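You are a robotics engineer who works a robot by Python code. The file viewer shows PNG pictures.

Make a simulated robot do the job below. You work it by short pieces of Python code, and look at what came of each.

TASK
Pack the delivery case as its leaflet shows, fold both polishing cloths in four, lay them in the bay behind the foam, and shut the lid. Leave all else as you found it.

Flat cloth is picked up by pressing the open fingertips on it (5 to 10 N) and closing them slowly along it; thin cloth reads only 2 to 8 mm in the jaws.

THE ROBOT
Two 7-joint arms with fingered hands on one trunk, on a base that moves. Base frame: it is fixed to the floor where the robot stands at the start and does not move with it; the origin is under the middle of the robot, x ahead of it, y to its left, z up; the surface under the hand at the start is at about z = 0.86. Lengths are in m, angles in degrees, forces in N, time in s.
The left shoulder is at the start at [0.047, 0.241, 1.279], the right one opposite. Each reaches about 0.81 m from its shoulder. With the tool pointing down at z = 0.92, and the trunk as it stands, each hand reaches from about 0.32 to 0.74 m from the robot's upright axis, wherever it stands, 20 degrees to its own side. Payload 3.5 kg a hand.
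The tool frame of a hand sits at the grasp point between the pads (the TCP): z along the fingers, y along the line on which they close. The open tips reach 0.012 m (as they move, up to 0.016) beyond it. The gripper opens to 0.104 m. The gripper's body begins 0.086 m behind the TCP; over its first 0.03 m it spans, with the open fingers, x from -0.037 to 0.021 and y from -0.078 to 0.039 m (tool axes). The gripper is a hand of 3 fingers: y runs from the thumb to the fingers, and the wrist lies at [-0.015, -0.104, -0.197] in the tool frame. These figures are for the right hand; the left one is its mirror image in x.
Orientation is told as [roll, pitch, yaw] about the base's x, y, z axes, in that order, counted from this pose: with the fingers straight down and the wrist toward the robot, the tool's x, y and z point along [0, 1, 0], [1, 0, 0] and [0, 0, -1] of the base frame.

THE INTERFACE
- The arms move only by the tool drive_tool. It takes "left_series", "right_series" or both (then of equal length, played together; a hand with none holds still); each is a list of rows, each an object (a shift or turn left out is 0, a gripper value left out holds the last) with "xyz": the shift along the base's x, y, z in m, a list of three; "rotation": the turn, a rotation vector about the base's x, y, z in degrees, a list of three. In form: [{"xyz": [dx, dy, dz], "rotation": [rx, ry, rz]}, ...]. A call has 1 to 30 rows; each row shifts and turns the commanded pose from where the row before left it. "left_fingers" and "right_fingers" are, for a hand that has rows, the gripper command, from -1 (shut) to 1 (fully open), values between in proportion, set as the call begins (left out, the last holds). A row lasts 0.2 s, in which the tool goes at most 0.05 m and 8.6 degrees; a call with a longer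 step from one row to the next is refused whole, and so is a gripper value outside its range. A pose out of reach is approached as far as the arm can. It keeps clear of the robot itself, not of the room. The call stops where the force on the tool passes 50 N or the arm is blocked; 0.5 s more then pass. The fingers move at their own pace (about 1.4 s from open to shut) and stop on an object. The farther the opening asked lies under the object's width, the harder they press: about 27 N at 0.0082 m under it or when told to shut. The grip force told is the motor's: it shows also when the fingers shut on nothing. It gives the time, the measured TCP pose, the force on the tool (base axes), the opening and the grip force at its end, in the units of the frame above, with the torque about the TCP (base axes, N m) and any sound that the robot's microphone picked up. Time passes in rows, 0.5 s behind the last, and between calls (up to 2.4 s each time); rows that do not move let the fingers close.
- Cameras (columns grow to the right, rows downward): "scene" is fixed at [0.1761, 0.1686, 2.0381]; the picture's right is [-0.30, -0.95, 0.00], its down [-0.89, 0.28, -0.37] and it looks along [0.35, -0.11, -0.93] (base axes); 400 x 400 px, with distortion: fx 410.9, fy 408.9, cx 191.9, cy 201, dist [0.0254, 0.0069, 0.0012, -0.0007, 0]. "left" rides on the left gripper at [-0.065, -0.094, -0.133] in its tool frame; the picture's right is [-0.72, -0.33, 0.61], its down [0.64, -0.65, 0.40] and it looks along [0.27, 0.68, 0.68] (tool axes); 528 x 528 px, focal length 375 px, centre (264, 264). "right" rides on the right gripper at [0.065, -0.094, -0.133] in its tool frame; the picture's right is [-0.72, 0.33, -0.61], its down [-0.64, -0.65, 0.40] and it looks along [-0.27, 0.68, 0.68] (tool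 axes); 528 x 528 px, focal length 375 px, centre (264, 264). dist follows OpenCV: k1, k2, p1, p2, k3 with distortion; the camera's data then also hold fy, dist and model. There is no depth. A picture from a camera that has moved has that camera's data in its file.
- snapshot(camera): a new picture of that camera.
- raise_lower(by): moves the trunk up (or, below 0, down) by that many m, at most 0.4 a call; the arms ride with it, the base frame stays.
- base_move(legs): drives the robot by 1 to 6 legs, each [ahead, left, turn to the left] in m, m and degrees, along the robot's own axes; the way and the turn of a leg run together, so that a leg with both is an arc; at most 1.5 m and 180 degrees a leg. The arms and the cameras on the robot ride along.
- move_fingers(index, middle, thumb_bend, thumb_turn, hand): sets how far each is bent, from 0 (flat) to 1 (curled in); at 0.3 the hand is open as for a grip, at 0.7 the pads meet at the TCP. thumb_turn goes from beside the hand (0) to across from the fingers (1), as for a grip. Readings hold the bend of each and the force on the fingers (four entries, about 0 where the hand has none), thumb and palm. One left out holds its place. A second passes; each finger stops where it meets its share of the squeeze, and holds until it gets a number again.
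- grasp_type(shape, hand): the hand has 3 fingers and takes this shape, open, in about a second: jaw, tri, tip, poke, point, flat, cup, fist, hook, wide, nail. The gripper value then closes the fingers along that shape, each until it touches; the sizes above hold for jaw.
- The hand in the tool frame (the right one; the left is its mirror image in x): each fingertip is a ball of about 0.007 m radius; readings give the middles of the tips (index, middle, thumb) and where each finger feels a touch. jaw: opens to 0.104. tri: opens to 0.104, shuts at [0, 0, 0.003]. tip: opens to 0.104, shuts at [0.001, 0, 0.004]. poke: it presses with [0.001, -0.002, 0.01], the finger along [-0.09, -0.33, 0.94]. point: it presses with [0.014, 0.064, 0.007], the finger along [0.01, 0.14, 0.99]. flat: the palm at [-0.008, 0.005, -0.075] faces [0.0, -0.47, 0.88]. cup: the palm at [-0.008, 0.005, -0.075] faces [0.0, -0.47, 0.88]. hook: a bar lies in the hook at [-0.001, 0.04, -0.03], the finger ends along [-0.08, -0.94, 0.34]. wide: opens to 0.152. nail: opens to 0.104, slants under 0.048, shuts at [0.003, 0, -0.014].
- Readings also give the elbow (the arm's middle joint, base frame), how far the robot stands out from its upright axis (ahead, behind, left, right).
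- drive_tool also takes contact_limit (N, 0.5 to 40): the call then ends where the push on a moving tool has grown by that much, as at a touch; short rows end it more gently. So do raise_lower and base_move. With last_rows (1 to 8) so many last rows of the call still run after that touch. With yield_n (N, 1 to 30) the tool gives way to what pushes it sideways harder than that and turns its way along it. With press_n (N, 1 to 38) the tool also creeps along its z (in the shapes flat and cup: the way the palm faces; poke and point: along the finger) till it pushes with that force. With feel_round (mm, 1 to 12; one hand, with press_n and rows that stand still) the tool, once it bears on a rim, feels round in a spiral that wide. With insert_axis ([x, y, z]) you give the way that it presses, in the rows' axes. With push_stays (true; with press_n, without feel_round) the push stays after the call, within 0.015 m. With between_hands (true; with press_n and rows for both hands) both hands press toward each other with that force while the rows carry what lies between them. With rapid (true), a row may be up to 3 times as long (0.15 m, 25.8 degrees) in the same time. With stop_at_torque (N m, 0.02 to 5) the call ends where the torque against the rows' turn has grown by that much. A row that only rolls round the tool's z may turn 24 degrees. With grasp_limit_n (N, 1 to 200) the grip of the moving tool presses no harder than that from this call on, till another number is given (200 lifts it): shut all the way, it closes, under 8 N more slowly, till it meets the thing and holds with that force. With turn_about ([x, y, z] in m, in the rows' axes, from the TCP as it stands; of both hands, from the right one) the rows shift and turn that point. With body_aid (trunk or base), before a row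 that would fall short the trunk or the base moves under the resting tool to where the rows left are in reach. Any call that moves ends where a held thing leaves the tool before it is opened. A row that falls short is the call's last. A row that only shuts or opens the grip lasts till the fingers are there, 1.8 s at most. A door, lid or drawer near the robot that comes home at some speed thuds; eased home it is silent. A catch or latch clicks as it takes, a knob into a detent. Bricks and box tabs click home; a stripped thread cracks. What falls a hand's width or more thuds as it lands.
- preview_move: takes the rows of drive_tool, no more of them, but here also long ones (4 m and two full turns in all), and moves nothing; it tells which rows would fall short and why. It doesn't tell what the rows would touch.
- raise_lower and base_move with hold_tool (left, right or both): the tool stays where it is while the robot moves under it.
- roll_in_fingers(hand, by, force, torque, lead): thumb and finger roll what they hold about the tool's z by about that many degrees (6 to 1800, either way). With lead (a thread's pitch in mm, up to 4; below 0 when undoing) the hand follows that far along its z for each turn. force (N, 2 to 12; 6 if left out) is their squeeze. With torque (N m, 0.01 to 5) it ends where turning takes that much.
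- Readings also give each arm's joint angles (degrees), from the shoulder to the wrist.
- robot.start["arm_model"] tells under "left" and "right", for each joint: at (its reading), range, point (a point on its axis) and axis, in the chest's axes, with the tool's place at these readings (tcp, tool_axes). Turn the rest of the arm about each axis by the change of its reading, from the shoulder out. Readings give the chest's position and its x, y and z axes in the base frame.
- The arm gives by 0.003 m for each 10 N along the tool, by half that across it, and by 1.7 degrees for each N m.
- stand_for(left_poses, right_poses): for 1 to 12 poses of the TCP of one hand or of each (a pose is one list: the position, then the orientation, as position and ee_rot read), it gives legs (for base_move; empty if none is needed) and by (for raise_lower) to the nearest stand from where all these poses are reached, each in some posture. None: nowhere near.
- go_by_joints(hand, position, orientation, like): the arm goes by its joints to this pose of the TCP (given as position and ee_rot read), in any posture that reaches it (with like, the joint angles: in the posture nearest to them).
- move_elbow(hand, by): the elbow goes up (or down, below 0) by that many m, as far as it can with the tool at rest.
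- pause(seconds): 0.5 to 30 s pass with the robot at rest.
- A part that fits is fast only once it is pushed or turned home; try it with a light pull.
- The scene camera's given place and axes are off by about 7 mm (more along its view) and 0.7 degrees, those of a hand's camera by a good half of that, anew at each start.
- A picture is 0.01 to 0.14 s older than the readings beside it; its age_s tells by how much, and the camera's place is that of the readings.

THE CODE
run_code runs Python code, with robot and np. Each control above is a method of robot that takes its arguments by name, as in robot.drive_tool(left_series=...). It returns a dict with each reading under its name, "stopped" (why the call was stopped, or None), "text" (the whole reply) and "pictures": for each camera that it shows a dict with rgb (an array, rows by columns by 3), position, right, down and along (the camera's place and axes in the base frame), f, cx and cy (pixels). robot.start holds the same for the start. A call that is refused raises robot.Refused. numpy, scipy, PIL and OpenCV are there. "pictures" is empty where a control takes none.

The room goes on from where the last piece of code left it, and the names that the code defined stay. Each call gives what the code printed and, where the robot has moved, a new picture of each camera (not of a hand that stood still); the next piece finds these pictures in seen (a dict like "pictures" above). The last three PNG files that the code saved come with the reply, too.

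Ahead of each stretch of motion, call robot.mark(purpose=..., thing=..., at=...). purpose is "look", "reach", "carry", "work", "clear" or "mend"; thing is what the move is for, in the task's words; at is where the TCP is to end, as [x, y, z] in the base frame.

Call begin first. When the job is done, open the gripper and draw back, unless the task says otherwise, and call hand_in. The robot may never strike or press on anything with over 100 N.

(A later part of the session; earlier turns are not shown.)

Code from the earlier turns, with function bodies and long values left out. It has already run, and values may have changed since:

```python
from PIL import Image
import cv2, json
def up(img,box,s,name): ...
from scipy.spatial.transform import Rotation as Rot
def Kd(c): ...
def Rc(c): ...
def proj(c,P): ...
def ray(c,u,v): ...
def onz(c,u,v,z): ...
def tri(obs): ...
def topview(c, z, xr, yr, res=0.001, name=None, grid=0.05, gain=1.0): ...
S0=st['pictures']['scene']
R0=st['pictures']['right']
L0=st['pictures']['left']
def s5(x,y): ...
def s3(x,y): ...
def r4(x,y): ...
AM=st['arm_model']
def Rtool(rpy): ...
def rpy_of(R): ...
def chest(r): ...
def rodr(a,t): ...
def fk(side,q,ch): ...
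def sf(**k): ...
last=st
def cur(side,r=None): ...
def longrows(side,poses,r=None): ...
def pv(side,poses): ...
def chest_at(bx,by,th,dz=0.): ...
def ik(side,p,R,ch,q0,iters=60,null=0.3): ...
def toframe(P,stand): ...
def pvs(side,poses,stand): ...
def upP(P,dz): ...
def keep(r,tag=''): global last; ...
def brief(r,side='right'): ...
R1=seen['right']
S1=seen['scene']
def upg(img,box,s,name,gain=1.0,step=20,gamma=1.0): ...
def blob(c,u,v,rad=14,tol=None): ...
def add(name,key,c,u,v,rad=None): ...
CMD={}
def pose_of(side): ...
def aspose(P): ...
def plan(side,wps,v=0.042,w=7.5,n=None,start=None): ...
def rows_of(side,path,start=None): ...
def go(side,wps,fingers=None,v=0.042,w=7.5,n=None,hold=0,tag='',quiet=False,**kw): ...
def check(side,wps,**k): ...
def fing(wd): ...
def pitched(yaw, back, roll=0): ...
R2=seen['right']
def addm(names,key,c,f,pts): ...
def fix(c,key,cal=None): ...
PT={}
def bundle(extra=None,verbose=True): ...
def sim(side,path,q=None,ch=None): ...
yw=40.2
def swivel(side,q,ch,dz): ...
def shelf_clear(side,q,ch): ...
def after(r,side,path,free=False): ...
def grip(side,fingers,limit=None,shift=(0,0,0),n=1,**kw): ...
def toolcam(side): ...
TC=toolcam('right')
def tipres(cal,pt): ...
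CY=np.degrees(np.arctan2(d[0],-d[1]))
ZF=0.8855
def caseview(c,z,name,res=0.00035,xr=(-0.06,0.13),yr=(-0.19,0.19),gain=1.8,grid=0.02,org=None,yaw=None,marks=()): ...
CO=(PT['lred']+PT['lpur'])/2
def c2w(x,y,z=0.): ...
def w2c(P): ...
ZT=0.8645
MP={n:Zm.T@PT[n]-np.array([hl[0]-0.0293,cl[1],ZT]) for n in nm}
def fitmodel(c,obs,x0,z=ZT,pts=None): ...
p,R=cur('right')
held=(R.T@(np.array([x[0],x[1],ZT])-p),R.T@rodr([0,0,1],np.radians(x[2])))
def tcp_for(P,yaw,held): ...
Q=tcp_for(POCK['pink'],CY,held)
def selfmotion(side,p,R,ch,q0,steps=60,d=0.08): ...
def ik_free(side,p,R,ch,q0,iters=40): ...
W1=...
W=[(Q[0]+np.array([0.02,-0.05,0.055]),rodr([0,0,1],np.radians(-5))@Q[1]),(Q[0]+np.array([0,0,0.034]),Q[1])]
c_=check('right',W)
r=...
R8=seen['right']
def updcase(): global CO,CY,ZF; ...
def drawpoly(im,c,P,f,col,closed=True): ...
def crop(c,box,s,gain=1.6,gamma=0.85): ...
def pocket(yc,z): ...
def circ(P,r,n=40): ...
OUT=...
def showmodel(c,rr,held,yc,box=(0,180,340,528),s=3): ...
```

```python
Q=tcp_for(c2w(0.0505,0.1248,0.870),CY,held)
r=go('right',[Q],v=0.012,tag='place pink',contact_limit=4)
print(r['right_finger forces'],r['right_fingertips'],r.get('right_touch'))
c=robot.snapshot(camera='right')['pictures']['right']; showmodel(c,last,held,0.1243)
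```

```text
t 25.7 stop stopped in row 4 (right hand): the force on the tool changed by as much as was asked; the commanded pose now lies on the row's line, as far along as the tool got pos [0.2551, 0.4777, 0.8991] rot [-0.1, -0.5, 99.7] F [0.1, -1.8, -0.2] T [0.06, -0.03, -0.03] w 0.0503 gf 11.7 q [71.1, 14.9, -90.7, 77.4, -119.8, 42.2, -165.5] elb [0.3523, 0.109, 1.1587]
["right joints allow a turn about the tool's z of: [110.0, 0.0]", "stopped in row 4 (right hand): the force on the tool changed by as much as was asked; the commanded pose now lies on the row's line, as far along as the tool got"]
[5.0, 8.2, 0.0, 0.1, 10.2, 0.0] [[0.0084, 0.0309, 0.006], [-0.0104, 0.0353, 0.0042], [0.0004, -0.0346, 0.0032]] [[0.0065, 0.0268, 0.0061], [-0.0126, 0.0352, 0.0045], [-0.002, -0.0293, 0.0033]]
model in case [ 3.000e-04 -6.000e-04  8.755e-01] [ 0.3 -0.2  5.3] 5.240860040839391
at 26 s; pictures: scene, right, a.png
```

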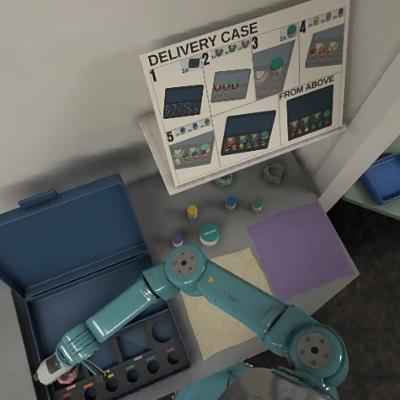

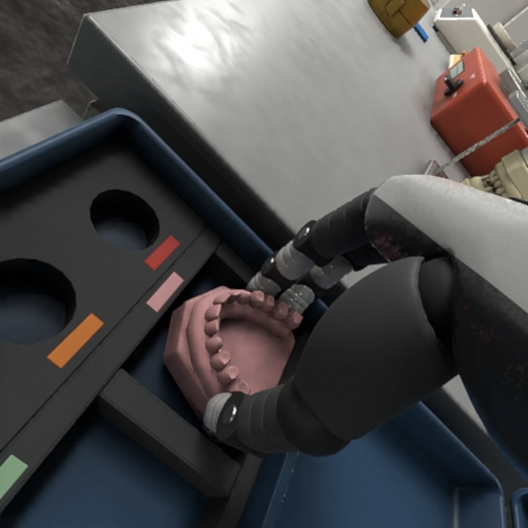

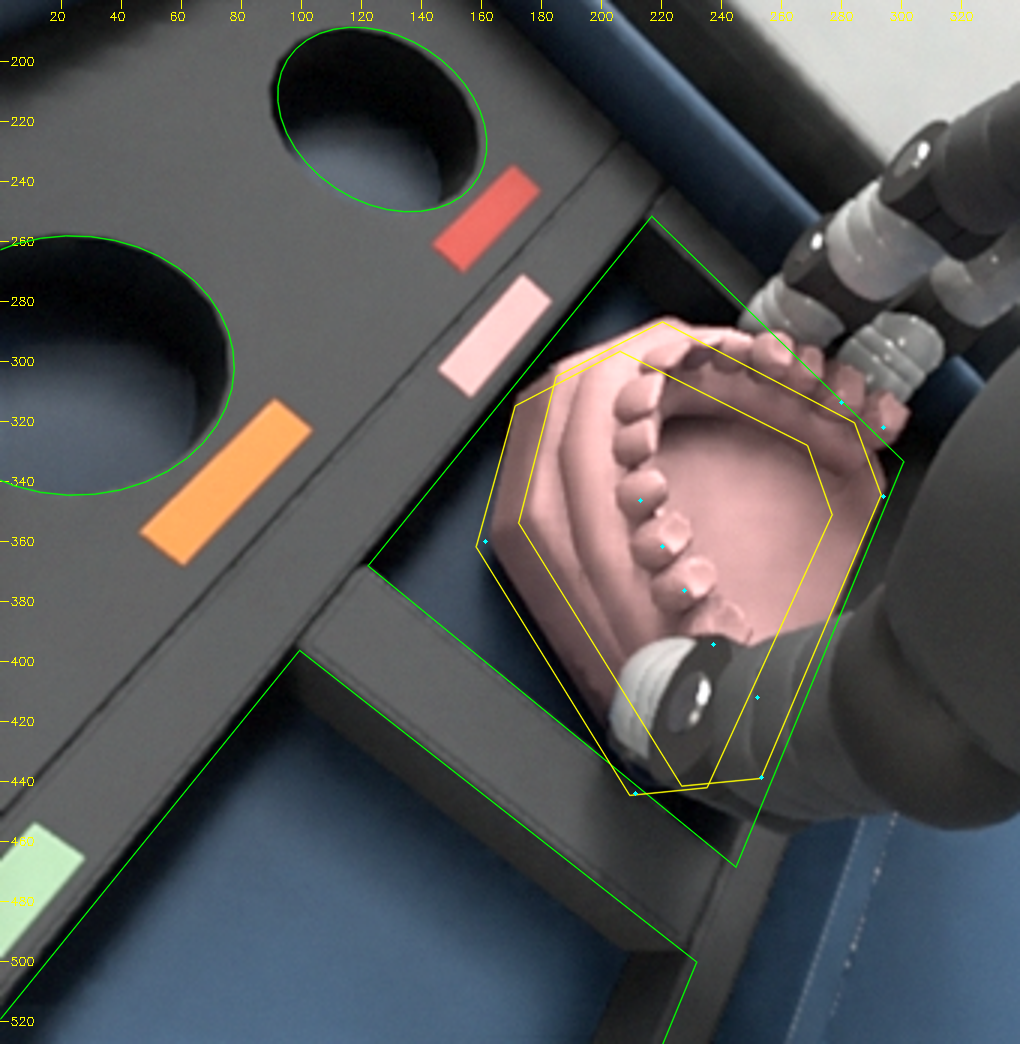

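```python
robot.mark(purpose='clear',thing='pink model',at=[0.27,0.44,0.98])
r=keep(robot.move_fingers(thumb_bend=0.43,hand='right'),'rel'); brief(r); print(r['right_finger forces'],r['right_fingertips'])
p,R=cur('right'); CMD.pop('right',None)
r=go('right',[(p+np.array([0,-0.002,0.02]),R),(p+np.array([0.005,-0.03,0.06]),rodr([0,0,1],np.radians(-8))@R)],v=0.025,tag='clear pink')
```

```text
t 27.3 stop None pos [0.2548, 0.4785, 0.9014] rot [-0.1, -0.4, 99.8] F [0.3, -0.1, 0.3] T [0.01, 0.01, 0.04] w 0.0603 gf 0.7 q [71.2, 14.7, -90.7, 77.1, -119.5, 42.2, -165.8] elb [0.353, 0.1132, 1.162]
[0.0, 1.0, 0.0, 0.1, 0.0, 0.0] [[0.0084, 0.0309, 0.006], [-0.011, 0.0344, 0.0037], [-0.0017, -0.0448, 0.0016]]
t 28.5 stop None pos [0.2596, 0.449, 0.9596] rot [-0.1, -0.5, 91.7] F [0.2, -0.3, 0.5] T [-0.02, 0.01, 0.04] w 0.0596 gf 0.1 q [75.3, 22.2, -88.2, 94.2, -127.5, 52.8, -147.3] elb [0.3788, 0.0851, 1.183]
["right joints allow a turn about the tool's z of: [130.0, -10.0]"]
at 29 s; pictures: scene, right
```

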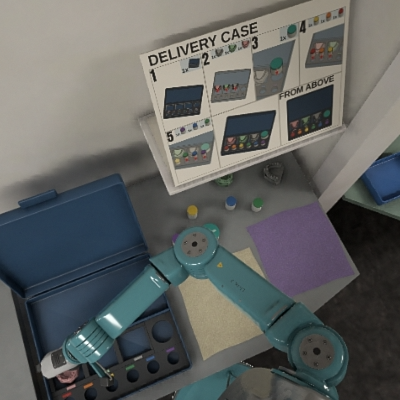

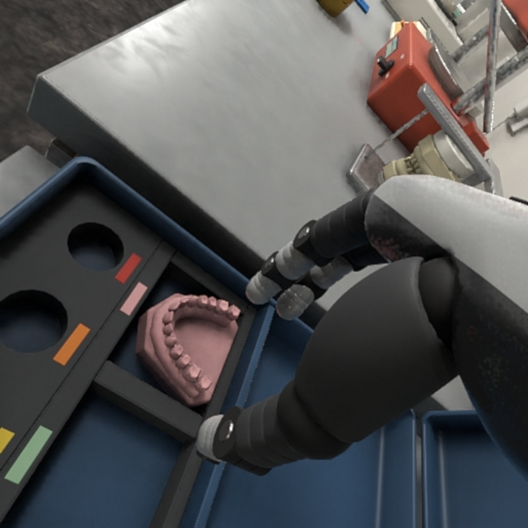

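```python
R9=seen['right']; S4=seen['scene']
for n in('lred','lorg'): print(n,add(n,'R',R9,*proj(fix(R9,'R'),PT[n])[0],34))
bundle(tipres); updcase()
TEETH=np.array([[0.0168,0.0258],[0.0075,0.0229],[-0.0008,0.0208],[-0.0064,0.0183],[-0.0128,0.0158],[-0.018,0.010],[-0.021,0.0035]])
def drawmodel(im,cc,f,x,z=None):
    z=ZT if z is None else z
    Rm=rodr([0,0,1],np.radians(x[2])); Pm=np.array([x[0],x[1],z])
    for h in(0.0,0.0135): drawpoly(im,cc,[Pm+Rm@np.array([a,b,h]) for a,b in OUT],f,(255,255,0))
    for a,b in TEETH:
        for s in(1,-1):
            X,Y=f(*proj(cc,Pm+Rm@np.array([a,s*b,0.0275]))[0]); cv2.circle(im,(int(X),int(Y)),2,(255,0,0),-1)
def viewmodel(cs,x,name,half=None):
    ims=[]
    for c,k in cs:
        cc=fix(c,k); P=np.array([x[0],x[1],ZT+0.012]); u,v=proj(cc,P)[0]
        h=int(0.055*cc['f']/((P-cc['position'])@cc['along'])); s=max(1,500//(2*h))
        H=c['rgb'].shape[0]; x0=int(np.clip(u-h,0,H-2*h)); y0=int(np.clip(v-h,0,H-2*h))
        im,f=crop(c,(x0,y0,x0+2*h,y0+2*h),s,1.8); drawmodel(im,cc,f,x); ims.append(cv2.resize(im,(500,500)))
    Image.fromarray(np.hstack(ims)).save(name)
GRN=[0.667,-0.088,-2]; GRY=[0.632,-0.24,-120]
viewmodel([(R0,'R'),(R1,'R'),(S4,'S')],GRN,'a.png')
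viewmodel([(S4,'S'),(S0,'S')],GRY,'b.png')
```

```text
lred (np.float64(127.7), np.float64(268.1))
lorg (np.float64(71.2), np.float64(344.1))
R [-1.9 -0.2  3.8] [-0.62 -0.38 -0.15]
S [ 1.9 -0.2 -1.2] [ 0.07 -0.11  0.55]
L [-0.3  5.6  0.4] [ 0.2   0.02 -0.02]
big [('pthf', 'R', 5, array([0.1, 1.3]))]
case [0.2092 0.3458 0.8854] 5.3 pitch 0.05582
at 29 s; pictures: a.png, b.png
```

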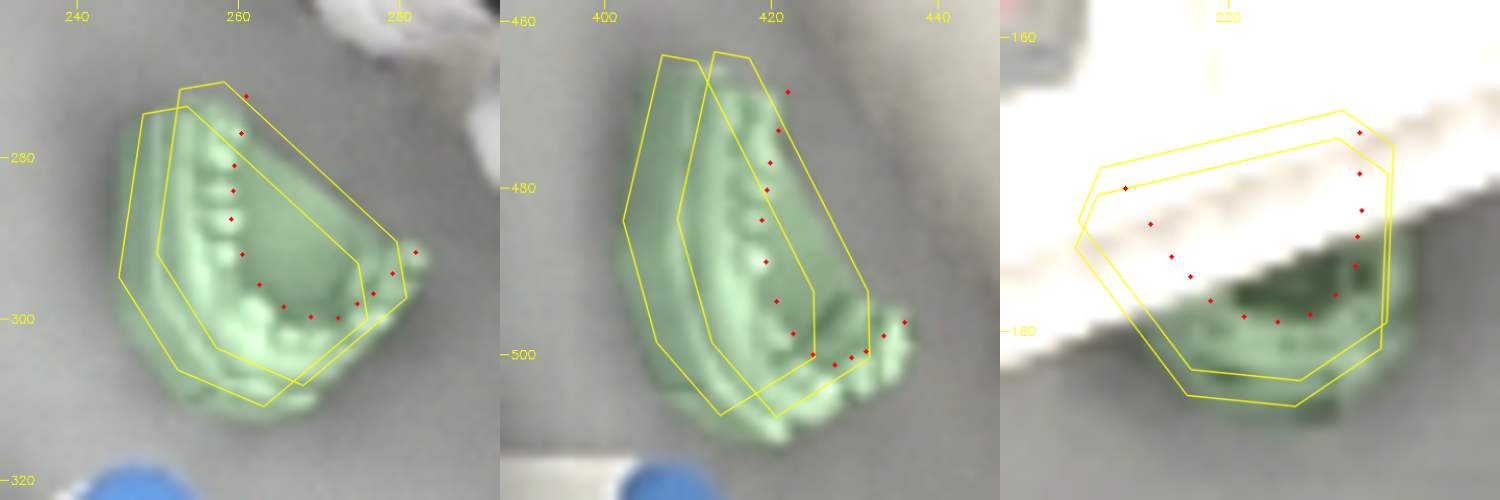

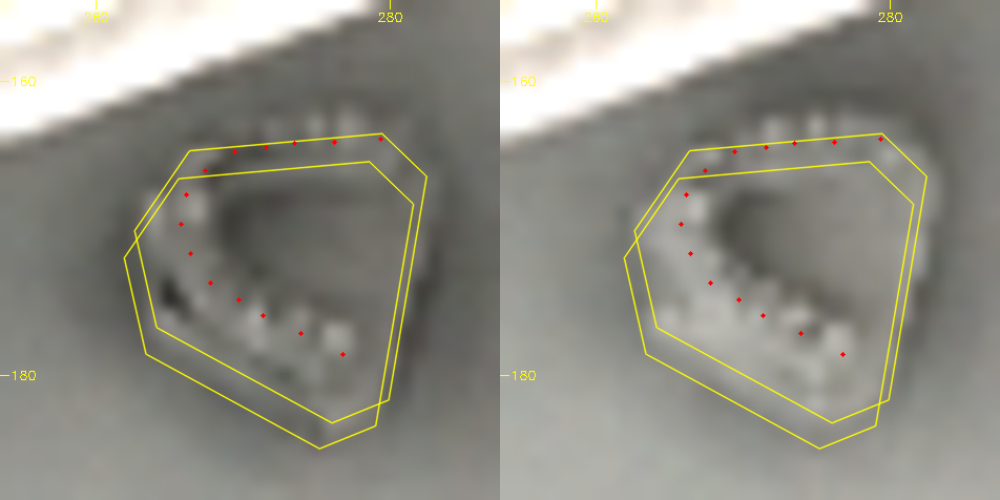

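```python
GRN=[0.662,-0.089,0]; GRY=[0.634,-0.243,-119]
ch=chest(last); qa=np.array(last['right_joint angles'])
print((pitched(90,0,-20)@np.array([-0.015,-0.104,-0.197])).round(3))
def flip(q): q=np.array(q,float); return np.r_[q[:4],q[4]+180,-q[5],q[6]+180]
for E in [(np.array([0.47,0.0,1.0]),pitched(75,8,-12)),(np.array([0.40,0.05,1.0]),pitched(75,8,-5))]:
    q1=ik_free('right',E[0],E[1],ch,[66,71,-83,120,-137,45,-151])[0]; qb=flip(q1); print(qb.round(0))
    for t in np.linspace(0,1,11):
        q=qa+(qb-qa)*t; pp,RR,pts,ax=fk('right',q,ch); print('  ',round(t,1),pp.round(3),'fing',(pp+RR@[0,0.06,0]).round(2),'cam',(pp+RR@TC['position']).round(2),'wr',pts[5].round(2),shelf_clear('right',q,ch)['hand'])
Gg=(np.array([0.665,-0.089,0.888]),pitched(90,0,-12))
for roll in(0,-10,-15,-20):
    q,err,mg,pts=ik_free('right',Gg[0],pitched(90,0,roll),ch,[60,70,-70,50,100,-70,-20]); print(roll,q.round(0),round(err,4),round(mg),pts[3].round(2),pts[5].round(3),shelf_clear('right',q,ch))
```

```text
[-0.053 -0.104  0.19 ]
[ 33. 116. -71. 127.  72.   1.  -2.]
   0.0 [0.259 0.449 0.959] fing [0.26 0.51 0.96] cam [0.2  0.35 1.09] wr [0.28 0.34 1.16] 0.298
   0.1 [0.233 0.397 0.95 ] fing [0.25 0.45 0.94] cam [0.22 0.33 1.11] wr [0.32 0.3  1.13] 0.242
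   0.2 [0.223 0.362 0.97 ] fing [0.25 0.41 0.94] cam [0.28 0.32 1.13] wr [0.36 0.25 1.11] 0.19
   0.3 [0.239 0.341 1.001] fing [0.26 0.37 0.95] cam [0.35 0.29 1.13] wr [0.38 0.2  1.1 ] 0.146
   0.4 [0.283 0.323 1.028] fing [0.28 0.34 0.97] cam [0.42 0.25 1.11] wr [0.41 0.15 1.09] 0.115
   0.5 [0.343 0.296 1.04 ] fing [0.32 0.3  0.99] cam [0.47 0.18 1.07] wr [0.42 0.09 1.09] 0.102
   0.6 [0.404 0.253 1.035] fing [0.36 0.27 1.  ] cam [0.49 0.1  1.03] wr [0.43 0.04 1.09] 0.095
   0.7 [0.453 0.194 1.021] fing [0.4  0.22 1.  ] cam [0.47 0.02 1.02] wr [ 0.43 -0.01  1.11] 0.088
   0.8 [0.481 0.126 1.006] fing [0.44 0.17 1.  ] cam [ 0.43 -0.04  1.02] wr [ 0.43 -0.05  1.13] 0.082
   0.9 [0.485 0.058 0.997] fing [0.47 0.12 1.01] cam [ 0.39 -0.07  1.06] wr [ 0.42 -0.09  1.15] 0.081
   1.0 [ 0.47 -0.    1.  ] fing [0.49 0.06 1.01] cam [ 0.35 -0.08  1.1 ] wr [ 0.41 -0.12  1.18] 0.075
[ 54. 111. -84. 138.  52. -15.  20.]
   0.0 [0.259 0.449 0.959] fing [0.26 0.51 0.96] cam [0.2  0.35 1.09] wr [0.28 0.34 1.16] 0.298
   0.1 [0.231 0.407 0.961] fing [0.25 0.46 0.95] cam [0.22 0.34 1.12] wr [0.31 0.3  1.14] 0.247
   0.2 [0.218 0.378 0.989] fing [0.24 0.43 0.96] cam [0.26 0.33 1.15] wr [0.34 0.26 1.13] 0.199
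   0.3 [0.23  0.361 1.027] fing [0.25 0.39 0.98] cam [0.33 0.31 1.16] wr [0.37 0.21 1.12] 0.155
   0.4 [0.267 0.347 1.059] fing [0.27 0.37 1.  ] cam [0.4  0.27 1.14] wr [0.38 0.17 1.12] 0.121
   0.5 [0.32  0.326 1.075] fing [0.3  0.34 1.02] cam [0.45 0.21 1.11] wr [0.4  0.12 1.12] 0.101
   0.6 [0.376 0.29  1.072] fing [0.33 0.3  1.03] cam [0.46 0.14 1.07] wr [0.4  0.07 1.13] 0.097
   0.7 [0.418 0.238 1.053] fing [0.37 0.26 1.03] cam [0.44 0.06 1.05] wr [0.4  0.03 1.14] 0.098
   0.8 [0.437 0.174 1.029] fing [0.4  0.22 1.03] cam [0.39 0.01 1.05] wr [ 0.39 -0.01  1.15] 0.103
   0.9 [0.43  0.109 1.009] fing [0.41 0.17 1.02] cam [ 0.34 -0.03  1.07] wr [ 0.38 -0.05  1.16] 0.113
   1.0 [0.4  0.05 1.  ] fing [0.42 0.11 1.01] cam [ 0.3  -0.04  1.11] wr [ 0.36 -0.08  1.18] 0.12
0 [ 46.  62. -35.  25. 110. -82. -99.] 0.0477 23 [ 0.39 -0.15  1.18] [ 0.659 -0.173  1.101] {'wrist': 0.038, 'fore': 0.018, 'elbow': 0.079, 'hand': 0.046}
-10 [  45.   67.  -56.   29.  134.  -66. -110.] 0.0 27 [ 0.39 -0.17  1.18] [ 0.646 -0.193  1.085] {'wrist': 0.053, 'fore': 0.022, 'elbow': 0.086, 'hand': 0.062}
-15 [  38.   74.  -57.   42.  142.  -54. -111.] 0.0 22 [ 0.37 -0.2   1.2 ] [ 0.629 -0.193  1.082] {'wrist': 0.055, 'fore': 0.022, 'elbow': 0.101, 'hand': 0.065}
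-20 [  33.   78.  -59.   51.  150.  -45. -116.] 0.0 14 [ 0.37 -0.22  1.21] [ 0.612 -0.193  1.078] {'wrist': 0.058, 'fore': 0.024, 'elbow': 0.109, 'hand': 0.069}
at 29 s; pictures: none, as the robot has not moved
```

```python
E=(np.array([0.46,-0.02,0.995]),pitched(72,8,-10))
for i,q,e in selfmotion('right',E[0],E[1],ch,[33,116,-71,127,72,1,-2],40)[::5]: print(i,q.round(0),e.round(3))
```

```text
-40 [-80. 172. -64. 127. 122. 107.  12.] [0.379 0.113 1.297]
-35 [-67. 165. -59. 127. 115.  93.   5.] [0.388 0.076 1.355]
-30 [-54. 157. -54. 127. 108.  79.  -0.] [0.389 0.023 1.404]
-25 [-41. 149. -52. 127. 103.  64.  -5.] [ 0.38  -0.041  1.437]
-20 [-27. 140. -51. 127.  99.  49.  -8.] [ 0.363 -0.108  1.451]
-15 [-12. 131. -54. 127.  95.  35. -11.] [ 0.342 -0.171  1.447]
-10 [  4. 125. -60. 127.  91.  22. -12.] [ 0.318 -0.222  1.429]
-5 [ 21. 120. -68. 127.  85.  11. -11.] [ 0.297 -0.26   1.405]
1 [ 34. 118. -76. 127.  69.   4.   2.] [ 0.282 -0.282  1.384]
6 [ 38. 118. -78. 127.  53.   3.  17.] [ 0.278 -0.287  1.378]
11 [ 39. 118. -79. 127.  37.   2.  33.] [ 0.276 -0.29   1.375]
16 [ 40. 118. -80. 127.  20.   2.  49.] [ 0.275 -0.291  1.373]
21 [ 41. 118. -80. 127.   4.   2.  65.] [ 0.274 -0.292  1.372]
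26 [ 42. 117. -81. 127. -12.   2.  81.] [ 0.273 -0.293  1.37 ]
31 [ 43. 117. -81. 127. -28.   2.  97.] [ 0.272 -0.295  1.369]
36 [ 45. 117. -82. 127. -45.   2. 114.] [ 0.271 -0.296  1.366]
at 29 s; pictures: none, as the robot has not moved
```

```python
Gg=(np.array([0.666,-0.089,0.888]),pitched(90,0,-12))
sm=selfmotion('right',Gg[0],Gg[1],ch,[45,67,-56,33,134,-62,-110],16)[::4]
for i,q,e in sm: print(i,q.round(0),e.round(3),shelf_clear('right',q,ch))
Hg=(Gg[0]+np.array([-0.008,-0.006,0.03]),pitched(90,6,-15))
Mg=(np.array([0.58,-0.075,0.955]),pitched(84,12,-20))
back=plan('right',[Hg,Mg,E],start=Gg,v=0.02,w=4)
for i,q,e in sm[1::2]:
    print(i,sim('right',back,q,ch))
```

```text
-16 [  69.   71. -112.   34.  173.  -57. -120.] [ 0.393 -0.168  1.214] {'wrist': 0.054, 'fore': 0.001, 'elbow': 0.078, 'hand': 0.063}
-12 [  62.   71.  -98.   34.  163.  -58. -117.] [ 0.39  -0.172  1.208] {'wrist': 0.054, 'fore': 0.006, 'elbow': 0.082, 'hand': 0.063}
-8 [  55.   71.  -84.   34.  155.  -58. -115.] [ 0.387 -0.176  1.202] {'wrist': 0.054, 'fore': 0.011, 'elbow': 0.085, 'hand': 0.063}
-4 [  48.   71.  -69.   34.  146.  -60. -112.] [ 0.383 -0.178  1.195] {'wrist': 0.053, 'fore': 0.017, 'elbow': 0.089, 'hand': 0.063}
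1 [  40.   69.  -52.   34.  134.  -62. -109.] [ 0.379 -0.18   1.185] {'wrist': 0.053, 'fore': 0.024, 'elbow': 0.093, 'hand': 0.063}
5 [  35.   67.  -38.   34.  124.  -64. -107.] [ 0.376 -0.179  1.176] {'wrist': 0.053, 'fore': 0.03, 'elbow': 0.097, 'hand': 0.063}
9 [  31.   65.  -24.   34.  113.  -67. -105.] [ 0.373 -0.177  1.166] {'wrist': 0.054, 'fore': 0.037, 'elbow': 0.101, 'hand': 0.063}
13 [  29.   62.  -11.   34.  102.  -70. -104.] [ 0.37  -0.173  1.155] {'wrist': 0.054, 'fore': 0.044, 'elbow': 0.105, 'hand': 0.063}
-12 ({'wrist': 0.02, 'fore': 0.002, 'elbow': 0.087, 'hand': 0.033}, np.float64(0.0692), array([ 43., 117., -81., 127., 152.,  -2., -83.]))
-4 ({'wrist': 0.02, 'fore': 0.003, 'elbow': 0.094, 'hand': 0.033}, np.float64(0.0863), array([ 43., 117., -81., 127., 155.,  -2., -86.]))
5 ({'wrist': 0.02, 'fore': 0.002, 'elbow': 0.102, 'hand': 0.03}, np.float64(0.1169), array([ 43., 117., -81., 127., 155.,  -2., -86.]))
13 ({'wrist': 0.022, 'fore': 0.032, 'elbow': 0.11, 'hand': 0.033}, np.float64(0.0001), array([-66.,  54.,  58., 127.,  84., -40., -31.]))
at 29 s; pictures: none, as the robot has not moved
```

```python
def ik_elb(side,p,R,ch,q0,ze,iters=60):
    q=np.array(q0,float); rg=np.array(AM[side]['range'])
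    for it in range(iters):
        t,Rt,pts,ax=fk(side,q,ch)
        e=np.r_[p-t,0.3*Rot.from_matrix(R@Rt.T).as_rotvec(),0.3*(ze-pts[3][2])]
        J=np.vstack([np.cross(ax,t-pts).T,0.3*ax.T,0.3*np.r_[np.cross(ax[:3],pts[3]-pts[:3])[:,2],0,0,0,0]])
        dq=np.linalg.solve(J.T@J+1e-5*np.eye(7),J.T@e); n=np.abs(dq).max(); q=q+np.degrees(dq*min(1,0.2/max(n,1e-9)))
        if n<1e-4: break
    t,Rt,pts,ax=fk(side,q,ch)
    return q,np.linalg.norm(np.r_[p-t,0.3*Rot.from_matrix(R@Rt.T).as_rotvec()]),np.min(np.minimum(q-rg[:,0],rg[:,1]-q)),pts
q=np.array([31,65,-24,34,113,-67,-105.])
for P in back:
    q,err,mg,pts=ik_elb('right',P[0],P[1],ch,q,1.165); print(P[0].round(3),q.round(0),round(err,4),pts[3].round(2),shelf_clear('right',q,ch))
qb=q
for t in np.linspace(0,1,11):
    q=qa+(qb-qa)*t; pp,RR,pts,ax=fk('right',q,ch); print('  ',round(t,1),pp.round(3),'fing',(pp+RR@[0,0.06,0]).round(2),'th',(pp+RR@[0,-0.06,0]).round(2),'cam',(pp+RR@TC['position']).round(2),'wr',pts[5].round(2),shelf_clear('right',q,ch)['hand'])
```

```text
[ 0.665 -0.091  0.897] [  26.   66.  -17.   37.  113.  -68. -105.] 0.0 [ 0.37 -0.19  1.17] {'wrist': 0.048, 'fore': 0.037, 'elbow': 0.107, 'hand': 0.058}
[ 0.66  -0.095  0.914] [  15.   67.   -5.   44.  115.  -67. -105.] 0.0 [ 0.35 -0.21  1.17] {'wrist': 0.038, 'fore': 0.034, 'elbow': 0.122, 'hand': 0.049}
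[ 0.648 -0.094  0.928] [  -1.   68.    9.   54.  117.  -64. -102.] 0.0 [ 0.33 -0.23  1.16] {'wrist': 0.03, 'fore': 0.033, 'elbow': 0.145, 'hand': 0.042}
[ 0.632 -0.09   0.936] [-17.  66.  22.  65. 118. -59. -98.] 0.0 [ 0.31 -0.26  1.17] {'wrist': 0.026, 'fore': 0.034, 'elbow': 0.169, 'hand': 0.038}
[ 0.615 -0.085  0.943] [-28.  64.  31.  74. 118. -54. -95.] 0.0 [ 0.29 -0.27  1.17] {'wrist': 0.024, 'fore': 0.036, 'elbow': 0.192, 'hand': 0.035}
[ 0.598 -0.081  0.949] [-36.  62.  38.  82. 116. -50. -90.] 0.0 [ 0.27 -0.29  1.17] {'wrist': 0.022, 'fore': 0.036, 'elbow': 0.212, 'hand': 0.033}
[ 0.581 -0.075  0.955] [-41.  59.  42.  90. 113. -47. -85.] 0.0 [ 0.25 -0.3   1.17] {'wrist': 0.027, 'fore': 0.038, 'elbow': 0.231, 'hand': 0.035}
[ 0.564 -0.07   0.961] [-45.  56.  46.  96. 109. -45. -79.] 0.0 [ 0.24 -0.3   1.17] {'wrist': 0.036, 'fore': 0.042, 'elbow': 0.246, 'hand': 0.039}
[ 0.548 -0.063  0.967] [-48.  54.  48. 102. 104. -44. -73.] 0.0 [ 0.22 -0.31  1.17] {'wrist': 0.048, 'fore': 0.05, 'elbow': 0.26, 'hand': 0.047}
[ 0.532 -0.057  0.973] [-50.  52.  50. 108. 100. -44. -66.] 0.0 [ 0.21 -0.31  1.17] {'wrist': 0.059, 'fore': 0.059, 'elbow': 0.272, 'hand': 0.056}
[ 0.515 -0.049  0.979] [-52.  51.  52. 113.  95. -44. -59.] 0.0 [ 0.2  -0.32  1.17] {'wrist': 0.066, 'fore': 0.07, 'elbow': 0.282, 'hand': 0.065}
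[ 0.499 -0.041  0.984] [-53.  49.  53. 117.  90. -45. -52.] 0.0 [ 0.19 -0.32  1.17] {'wrist': 0.073, 'fore': 0.08, 'elbow': 0.289, 'hand': 0.072}
[ 0.483 -0.033  0.989] [-53.  48.  53. 122.  86. -47. -44.] 0.0 [ 0.19 -0.32  1.17] {'wrist': 0.08, 'fore': 0.089, 'elbow': 0.294, 'hand': 0.078}
[ 0.467 -0.024  0.993] [-53.  48.  54. 126.  82. -49. -36.] 0.0 [ 0.19 -0.32  1.17] {'wrist': 0.086, 'fore': 0.098, 'elbow': 0.295, 'hand': 0.084}
[ 0.46  -0.02   0.995] [-53.  48.  54. 127.  81. -50. -33.] 0.0 [ 0.19 -0.32  1.17] {'wrist': 0.089, 'fore': 0.101, 'elbow': 0.294, 'hand': 0.086}
   0.0 [0.259 0.449 0.959] fing [0.26 0.51 0.96] th [0.26 0.39 0.96] cam [0.2  0.35 1.09] wr [0.28 0.34 1.16] 0.298
   0.1 [0.163 0.449 1.007] fing [0.17 0.51 1.01] th [0.15 0.39 1.01] cam [0.19 0.35 1.15] wr [0.29 0.32 1.14] 0.278
   0.2 [0.157 0.451 1.097] fing [0.18 0.51 1.08] th [0.14 0.4  1.11] cam [0.25 0.34 1.2 ] wr [0.31 0.29 1.13] 0.244
   0.3 [0.237 0.439 1.168] fing [0.25 0.49 1.14] th [0.22 0.39 1.2 ] cam [0.35 0.31 1.19] wr [0.34 0.25 1.11] 0.202
   0.4 [0.362 0.395 1.185] fing [0.37 0.44 1.15] th [0.36 0.35 1.22] cam [0.44 0.24 1.14] wr [0.36 0.19 1.09] 0.162
   0.5 [0.479 0.318 1.15 ] fing [0.47 0.37 1.12] th [0.49 0.27 1.18] cam [0.49 0.16 1.08] wr [0.39 0.13 1.07] 0.133
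   0.6 [0.556 0.221 1.088] fing [0.54 0.28 1.07] th [0.57 0.17 1.11] cam [0.49 0.07 1.02] wr [0.4  0.06 1.07] 0.108
   0.7 [0.582 0.125 1.028] fing [0.57 0.18 1.02] th [0.59 0.07 1.04] cam [0.46 0.   0.99] wr [ 0.41 -0.01  1.08] 0.106
   0.8 [0.567 0.049 0.99 ] fing [0.57 0.11 0.99] th [ 0.57 -0.01  0.99] cam [ 0.42 -0.05  1.  ] wr [ 0.41 -0.07  1.1 ] 0.102
   0.9 [0.523 0.001 0.979] fing [0.53 0.06 0.99] th [ 0.51 -0.06  0.97] cam [ 0.38 -0.08  1.04] wr [ 0.41 -0.11  1.13] 0.091
   1.0 [ 0.46  -0.02   0.995] fing [0.48 0.04 1.  ] th [ 0.44 -0.08  0.99] cam [ 0.34 -0.1   1.1 ] wr [ 0.4  -0.14  1.18] 0.086
at 29 s; pictures: none, as the robot has not moved
```

```python
# lid geometry first
cL=fix(L0,'L'); cS=fix(S0,'S'); cR=fix(R1,'R')
print('tab r',tri([(cS,*s3(163,90)),(cL,263,83),(cR,482,179)]))
print('tab l',tri([(cS,*s3(56,127)),(cL,209,145),(cR,449,125)]))
print('lid tl',onz(cR,366,38,1.21),'lid tr',onz(cS,*s3(355,42),1.21))
print('hinge R2 lid corner',w2c(onz(fix(R2,'R'),82,212,0.902)),'case corner',w2c(onz(fix(R2,'R'),70,212,0.90)))
chA=chest_at(-0.045,0.085,31,0); chB=chest_at(-0.045,0.085,31,-0.07)
q=np.array([31,65,-24,34,113,-67,-105.])
Gg=(np.array([0.666,-0.089,0.888]),pitched(90,0,-10))
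Hg=(Gg[0]+np.array([-0.008,-0.006,0.03]),pitched(90,6,-13)); Mg=(np.array([0.58,-0.075,0.955]),pitched(84,10,-17))
E=(np.array([0.45,-0.03,0.985]),pitched(65,8,-8))
for P in [Gg]+plan('right',[Hg,Mg,E],start=Gg,v=0.04,w=8):
    q,err,mg,pts=ik_elb('right',P[0],P[1],chB,q,1.14); print(P[0].round(3),q.round(0),round(err,4),pts[3].round(2),shelf_clear('right',q,chB))
qb=q
for t in np.linspace(0,1,11):
    q=qa+(qb-qa)*t; pp,RR,pts,ax=fk('right',q,chA); print('  ',round(t,1),pp.round(3),'fing',(pp+RR@[0,0.06,0]).round(2),'th',(pp+RR@[0,-0.06,0]).round(2),'cam',(pp+RR@TC['position']).round(2),'wr',pts[5].round(2),shelf_clear('right',q,chA)['hand'])
```

```text
tab r (array([0.58580396, 0.34203744, 1.23616659]), array([0.0001, 0.0005, 0.0005]))
tab l (array([0.57852316, 0.41725429, 1.2373758 ]), array([0.0003, 0.0011, 0.0009]))
lid tl [0.57833731 0.57156997 1.21      ] lid tr [0.59674019 0.20576752 1.21      ]
hinge R2 lid corner [ 0.27014486 -0.17457934  0.902     ] case corner [ 0.26399119 -0.17338492  0.9       ]
[ 0.666 -0.089  0.888] [ 65.  63. -67.  50. 119. -64. -89.] 0.0 [ 0.38 -0.24  1.14] {'wrist': 0.053, 'fore': 0.044, 'elbow': 0.107, 'hand': 0.062}
[ 0.663 -0.093  0.906] [ 60.  66. -59.  54. 120. -64. -90.] 0.0 [ 0.37 -0.26  1.14] {'wrist': 0.043, 'fore': 0.041, 'elbow': 0.119, 'hand': 0.052}
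[ 0.64  -0.092  0.933] [ 41.  73. -38.  71. 119. -59. -85.] 0.0 [ 0.33 -0.3   1.14] {'wrist': 0.025, 'fore': 0.034, 'elbow': 0.152, 'hand': 0.035}
[ 0.606 -0.082  0.947] [ 10.  77.  -8.  87. 114. -52. -75.] 0.0 [ 0.3  -0.33  1.14] {'wrist': 0.018, 'fore': 0.029, 'elbow': 0.187, 'hand': 0.027}
[ 0.571 -0.072  0.958] [-17.  76.  19. 101. 106. -47. -62.] 0.0 [ 0.27 -0.35  1.14] {'wrist': 0.026, 'fore': 0.029, 'elbow': 0.216, 'hand': 0.026}
[ 0.536 -0.061  0.968] [-33.  74.  35. 113.  96. -45. -47.] 0.0 [ 0.25 -0.36  1.14] {'wrist': 0.043, 'fore': 0.049, 'elbow': 0.239, 'hand': 0.046}
[ 0.501 -0.049  0.977] [-42.  71.  44. 123.  86. -46. -30.] 0.0 [ 0.23 -0.37  1.14] {'wrist': 0.065, 'fore': 0.078, 'elbow': 0.255, 'hand': 0.071}
[ 0.466 -0.036  0.983] [-45.  70.  47. 132.  77. -49. -12.] 0.0 [ 0.23 -0.37  1.14] {'wrist': 0.092, 'fore': 0.108, 'elbow': 0.264, 'hand': 0.093}
[ 0.45  -0.03   0.985] [-46.  70.  48. 136.  74. -51.  -5.] 0.0 [ 0.23 -0.37  1.14] {'wrist': 0.104, 'fore': 0.121, 'elbow': 0.265, 'hand': 0.102}
   0.0 [0.371 0.352 0.96 ] fing [0.38 0.41 0.96] th [0.36 0.29 0.96] cam [0.29 0.27 1.09] wr [0.36 0.25 1.16] 0.17
   0.1 [0.291 0.366 1.007] fing [0.32 0.42 1.  ] th [0.26 0.31 1.01] cam [0.29 0.27 1.15] wr [0.38 0.21 1.15] 0.142
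   0.2 [0.292 0.364 1.093] fing [0.33 0.41 1.08] th [0.26 0.32 1.11] cam [0.35 0.24 1.2 ] wr [0.39 0.17 1.13] 0.109
   0.3 [0.362 0.329 1.165] fing [0.39 0.37 1.13] th [0.33 0.29 1.2 ] cam [0.44 0.17 1.2 ] wr [0.41 0.11 1.12] 0.087
   0.4 [0.46  0.259 1.197] fing [0.47 0.3  1.16] th [0.45 0.22 1.24] cam [0.5  0.09 1.17] wr [0.42 0.05 1.11] 0.065
   0.5 [0.545 0.169 1.188] fing [0.54 0.22 1.16] th [0.55 0.12 1.22] cam [0.53 0.01 1.12] wr [ 0.43 -0.01  1.11] 0.03
   0.6 [0.595 0.08  1.156] fing [0.59 0.14 1.14] th [0.6  0.02 1.17] cam [ 0.52 -0.06  1.08] wr [ 0.42 -0.06  1.13] 0.023
   0.7 [0.605 0.012 1.118] fing [0.6  0.07 1.12] th [ 0.61 -0.05  1.12] cam [ 0.48 -0.09  1.06] wr [ 0.42 -0.11  1.15] 0.024
   0.8 [ 0.581 -0.027  1.085] fing [0.59 0.03 1.09] th [ 0.58 -0.09  1.08] cam [ 0.43 -0.11  1.08] wr [ 0.41 -0.13  1.18] 0.023
   0.9 [ 0.528 -0.037  1.063] fing [0.54 0.02 1.08] th [ 0.51 -0.09  1.05] cam [ 0.38 -0.11  1.11] wr [ 0.4  -0.15  1.21] 0.032
   1.0 [ 0.45  -0.03   1.055] fing [0.48 0.02 1.06] th [ 0.42 -0.08  1.05] cam [ 0.33 -0.09  1.16] wr [ 0.38 -0.14  1.24] 0.063
at 29 s; pictures: none, as the robot has not moved
```

```python
def pvs2(side,poses,stand):
    # preview world poses as if the base stood at 'stand'
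    bx,by,th=stand; x0,y0,t0=last['robot x, y, heading']; out=[]
    for P in poses:
        p,R=aspose(P); Z=rodr([0,0,1],np.radians(t0-th))
        out.append(list(Z@(p-np.array([bx,by,0]))+np.array([x0,y0,0]))+list(rpy_of(Z@R)))
    return pv(side,out).split('\n')[0][:300]
here=tuple(last['robot x, y, heading'])
for stand in [here,(-0.08,0.13,42),(-0.06,0.14,38),(-0.08,0.16,35)]:
  for yw_ in(-88,-75):
    s=[[0.42,0.15,1.0,0,0,20],[0.5,-0.03,0.98,0,0,-40],[0.666,-0.089,0.888,0,0,yw_],[0.5,-0.03,0.98,0,0,yw_],[0.42,0.15,0.98,0,0,yw_],[0.26,0.385,0.95,0,0,yw_+5],[0.26,0.385,0.895,0,0,yw_+5]]
    print(stand,yw_,pvs2('right',s,stand))
```

```text
(-0.0773, 0.0923, 44.9) -88 every row is in reach
(-0.0773, 0.0923, 44.9) -75 every row is in reach
(-0.08, 0.13, 42) -88 every row is in reach
(-0.08, 0.13, 42) -75 every row is in reach
(-0.06, 0.14, 38) -88 every row is in reach
(-0.06, 0.14, 38) -75 every row is in reach
(-0.08, 0.16, 35) -88 right hand would fall short: row 3 (row 3: the arm is stretched; short by 0.004 m and 1.0 degrees; another posture of the arm reaches the last pose; with body_aid the robot looks for a place from which the rows are in reach)
(-0.08, 0.16, 35) -75 every row is in reach
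at 29 s; pictures: scene
```

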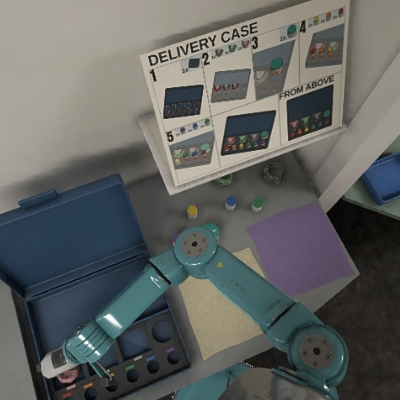

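```python
cc=fix(R2,'R'); print([onz(cc,u,v,ZT).round(3) for u,v in((228,152),(247,200),(266,240))])
cc=fix(R0,'R'); print([onz(cc,u,v,ZT).round(3) for u,v in((140,162),(195,205),(250,245),(320,302))])
def wall_x(y): return 0.722-0.092*(y-0.03)
def extra_clear(P):
    p,R=aspose(P); cam=p+R@TC['position']; return round(wall_x(cam[1])-cam[0]-0.02,3)
ch=chest(last)
Gg=(np.array([0.671,-0.089,0.888]),pitched(-84,0,0))
for roll in(0,10,14):
    R_=pitched(-84,0,roll); print(roll,(R_@np.array([-0.015,-0.104,-0.197])).round(3),extra_clear((Gg[0],R_)))
```

```text
[array([0.719, 0.344, 0.864]), array([0.714, 0.269, 0.864]), array([0.716, 0.213, 0.864])]
[array([0.719, 0.204, 0.864]), array([0.729, 0.093, 0.864]), array([ 0.746, -0.03 ,  0.864]), array([ 0.759, -0.216,  0.864])]
0 [-0.026  0.102  0.197] -0.022
10 [-0.06   0.098  0.191] 0.002
14 [-0.073  0.097  0.188] 0.012
at 29 s; pictures: none, as the robot has not moved
```

```python
def wall_x(y): return 0.730-0.092*(y-0.03)
Gg=(np.array([0.670,-0.089,0.888]),pitched(-86,0,12))
Hg=(Gg[0]+np.array([-0.012,0.004,0.032]),pitched(-85,5,17)); Mg=(np.array([0.60,-0.075,0.948]),pitched(-80,9,22))
Eg=(np.array([0.52,-0.04,0.97]),pitched(-68,8,18))
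Wg=[(np.array([0.36,0.29,0.985]),pitched(40,0,0)),(np.array([0.45,0.11,0.985]),pitched(-15,4,6)),Eg]
print(check('right',Wg,w=8.2),sim('right',plan('right',Wg+[Mg,Hg,Gg])),extra_clear(Gg))
for yq in(-80,-89):
    print(pvs2('right',Wg+[Mg,Gg,Eg,(np.array([0.42,0.15,0.98]),pitched(-80,0,12)),(c2w(0.06,0.0348,0.94),pitched(yq,0,12)),(c2w(0.06,0.0348,0.893),pitched(yq,0,12))],here))
```

```text
(21, 'every row is in reach') ({'wrist': 0.034, 'fore': 0.021, 'elbow': 0.05, 'hand': 0.046}, np.float64(0.0), array([  56.,   63.,  -71.,   62., -133.,   86.,  -40.])) 0.013
every row is in reach
every row is in reach
at 29 s; pictures: scene
```

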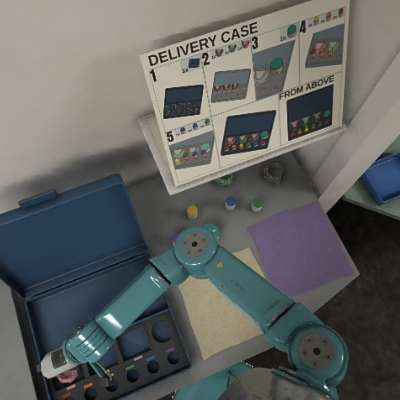

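```python
robot.mark(purpose='reach',thing='green model',at=Gg[0].tolist())
r=go('right',Wg,fingers=fing(0.094),w=8.2,tag='pre green')
print(shelf_clear('right',r['right_joint angles'],chest(r)),sim('right',plan('right',[Mg,Hg,Gg])),r['right_fingertips'])
```

```text
t 33.1 stop None pos [0.5201, -0.0419, 0.9699] rot [18.2, -7.7, -67.9] F [0.2, 0.1, 0.0] T [0.03, 0.03, 0.0] w 0.0926 gf 0.1 q [50.7, 80.7, -73.1, 123.2, -142.4, 108.5, -17.6] elb [0.3732, -0.2142, 1.2321]
["right joints allow a turn about the tool's z of: [360.0, -30.0]"]
{'wrist': 0.077, 'fore': 0.096, 'elbow': 0.104, 'hand': 0.085} ({'wrist': 0.035, 'fore': 0.023, 'elbow': 0.074, 'hand': 0.046}, np.float64(0.0), array([  55.,   63.,  -69.,   62., -133.,   86.,  -40.])) [[0.0063, 0.0542, 0.0039], [-0.0108, 0.0542, 0.0039], [0.0002, -0.0551, 0.0033]]
at 33 s; pictures: scene, right
```

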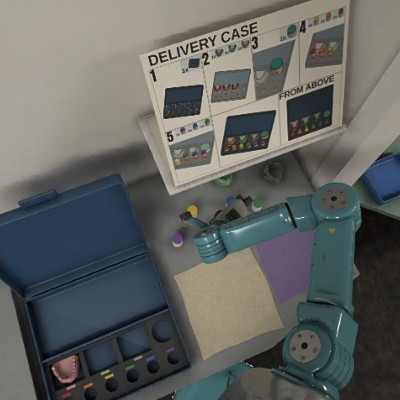

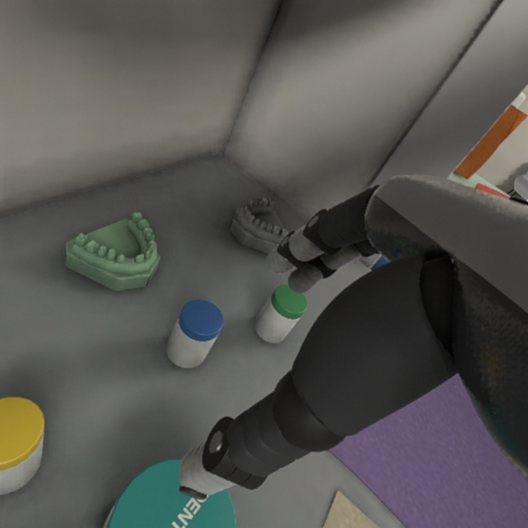

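```python
R10=seen['right']; S5=seen['scene']
for n,rad in(('cblu',32),('cgrn',26)):
    uv=proj(fix(R10,'R'),PT[n] if n in PT else onz(fix(S1,'S'),257.6,202.2,0.9006))[0]; print(n,uv.round(1),add(n,'R',R10,*uv,rad))
bundle(tipres); updcase()
for n in('cblu','cgrn','cpur','cyel','cred','cjar'): print(n,PT[n].round(4))
cc=fix(R10,'R')
print('wall',[onz(cc,u,v,ZT).round(3) for u,v in((0,213),(100,186),(222,152),(290,205))])
im,f=crop(R10,(55,195,175,305),9,1.6); drawmodel(im,cc,f,GRN); Image.fromarray(im).save('a.png')
im,f=crop(R10,(215,180,305,270),10,2.2); drawmodel(im,cc,f,GRY); Image.fromarray(im).save('b.png')
```

```text
cblu [199.1 317.2] (np.float64(201.0), np.float64(319.8))
cgrn [287.4 299.9] (np.float64(289.0), np.float64(302.2))
R [-1.9 -0.4  3.6] [-0.58 -0.37 -0.2 ]
S [ 3.3 -0.5  0.8] [ 0.14 -0.05  0.48]
L [-0.3  5.6  0.4] [ 0.2   0.02 -0.02]
big [('pthf', 'R', 5, array([0.1, 1.3]))]
case [0.2089 0.3459 0.8855] 5.26 pitch 0.05578
cblu [ 0.5681 -0.08    0.9015]
cgrn [ 0.5404 -0.1542  0.9015]
cpur [0.5038 0.1057 0.9015]
cyel [0.574  0.039  0.9015]
cred [0.6741 0.0425 0.9015]
cjar [0.4957 0.0094 0.9041]
wall [array([ 0.744, -0.041,  0.864]), array([ 0.75 , -0.132,  0.864]), array([ 0.767, -0.326,  0.864]), array([ 0.647, -0.335,  0.864])]
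at 33 s; pictures: a.png, b.png
```

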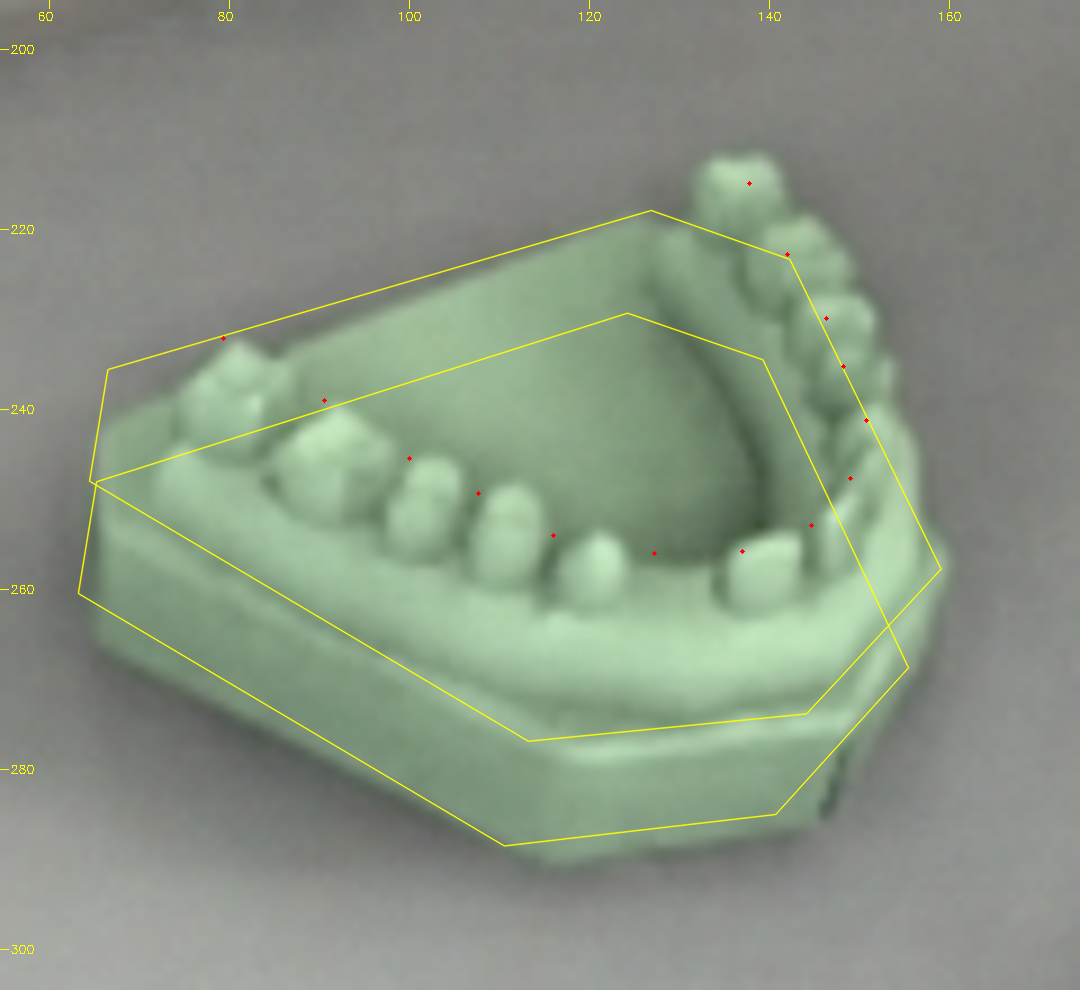

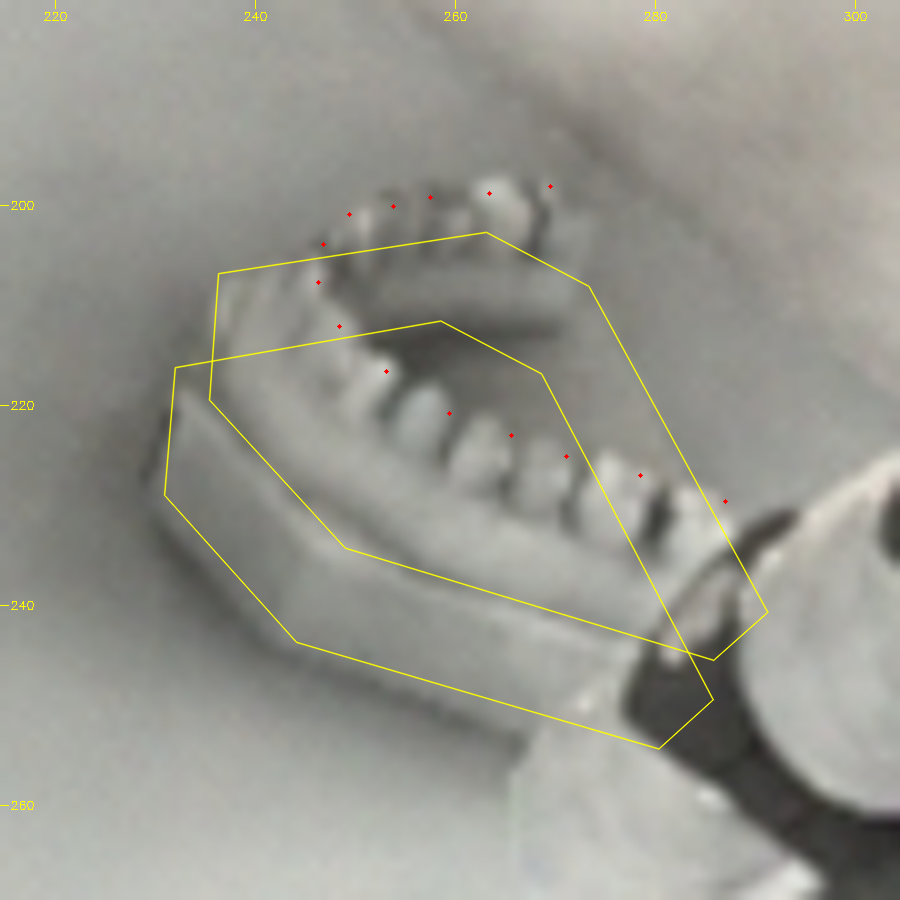

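```python
for i,(a,b) in enumerate(OUT): MP['b%d'%i]=np.array([a,b,0.]); MP['t%d'%i]=np.array([a,b,0.0135])
g=lambda X,Y:(55+(X+.5)/9-.5,195+(Y+.5)/9-.5)
obs=[(n,g(*P)) for n,P in dict(b5=(92,642),b4=(555,866),b3=(820,828),t4=(572,757),t3=(848,722),t6=(100,432),t0=(640,218),t2=(952,560)).items()]
GRN,res=fitmodel(cc,obs,GRN); print(GRN,res)
g2=lambda X,Y:(215+(X+.5)/10-.5,180+(Y+.5)/10-.5)
Zg=rodr([0,0,1],np.radians(GRN[2]))
Rg=pitched(-87,0,12); tipc=np.array([GRN[0],GRN[1],ZT+0.020])+Zg@np.array([0.009,0,0])
Gg=(tipc-Rg@np.array([-0.001,0,0.0038]),Rg); print(Gg[0])
Hg=(Gg[0]+np.array([-0.012,0.003,0.032]),pitched(-86,5,17))
print(check('right',[Mg,Hg],v=0.035),sim('right',plan('right',[Mg,Hg,Gg])),extra_clear(Gg))
r=go('right',[Mg,Hg],v=0.035,tag='hover green')
print(shelf_clear('right',r['right_joint angles'],chest(r)),r['right_fingertips'])
c=robot.snapshot(camera='right')['pictures']['right']; cc=fix(c,'R')
im,f=crop(c,(100,230,330,480),4,1.6); drawmodel(im,cc,f,GRN); Image.fromarray(im).save('a.png')
```

```text
[ 0.6596933  -0.08875446  5.15465154] [ 0.4  0.1 -0.3  0.5 -0.8 -0.9  0.6  1.1 -0.4 -0.2  1.  -1.8 -1.8 -0.
  0.4  0.6]
[ 0.66884473 -0.08793602  0.88842487]
(6, 'every row is in reach') ({'wrist': 0.034, 'fore': 0.022, 'elbow': 0.073, 'hand': 0.046}, np.float64(0.0), array([  55.,   63.,  -69.,   61., -133.,   87.,  -40.])) 0.012
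t 34.8 stop None pos [0.6572, -0.0841, 0.9203] rot [16.8, -5.3, -86.1] F [-0.6, 0.0, 0.2] T [0.01, 0.0, 0.02] w 0.0926 gf 0.1 q [54.3, 66.9, -69.5, 74.7, -138.9, 94.5, -31.7] elb [0.3944, -0.1543, 1.1948]
["right joints allow a turn about the tool's z of: [70.0, -60.0]"]
{'wrist': 0.045, 'fore': 0.022, 'elbow': 0.078, 'hand': 0.054} [[0.0063, 0.0542, 0.0039], [-0.0108, 0.0542, 0.0039], [0.0002, -0.0551, 0.0033]]
at 35 s; pictures: scene, right, a.png
```

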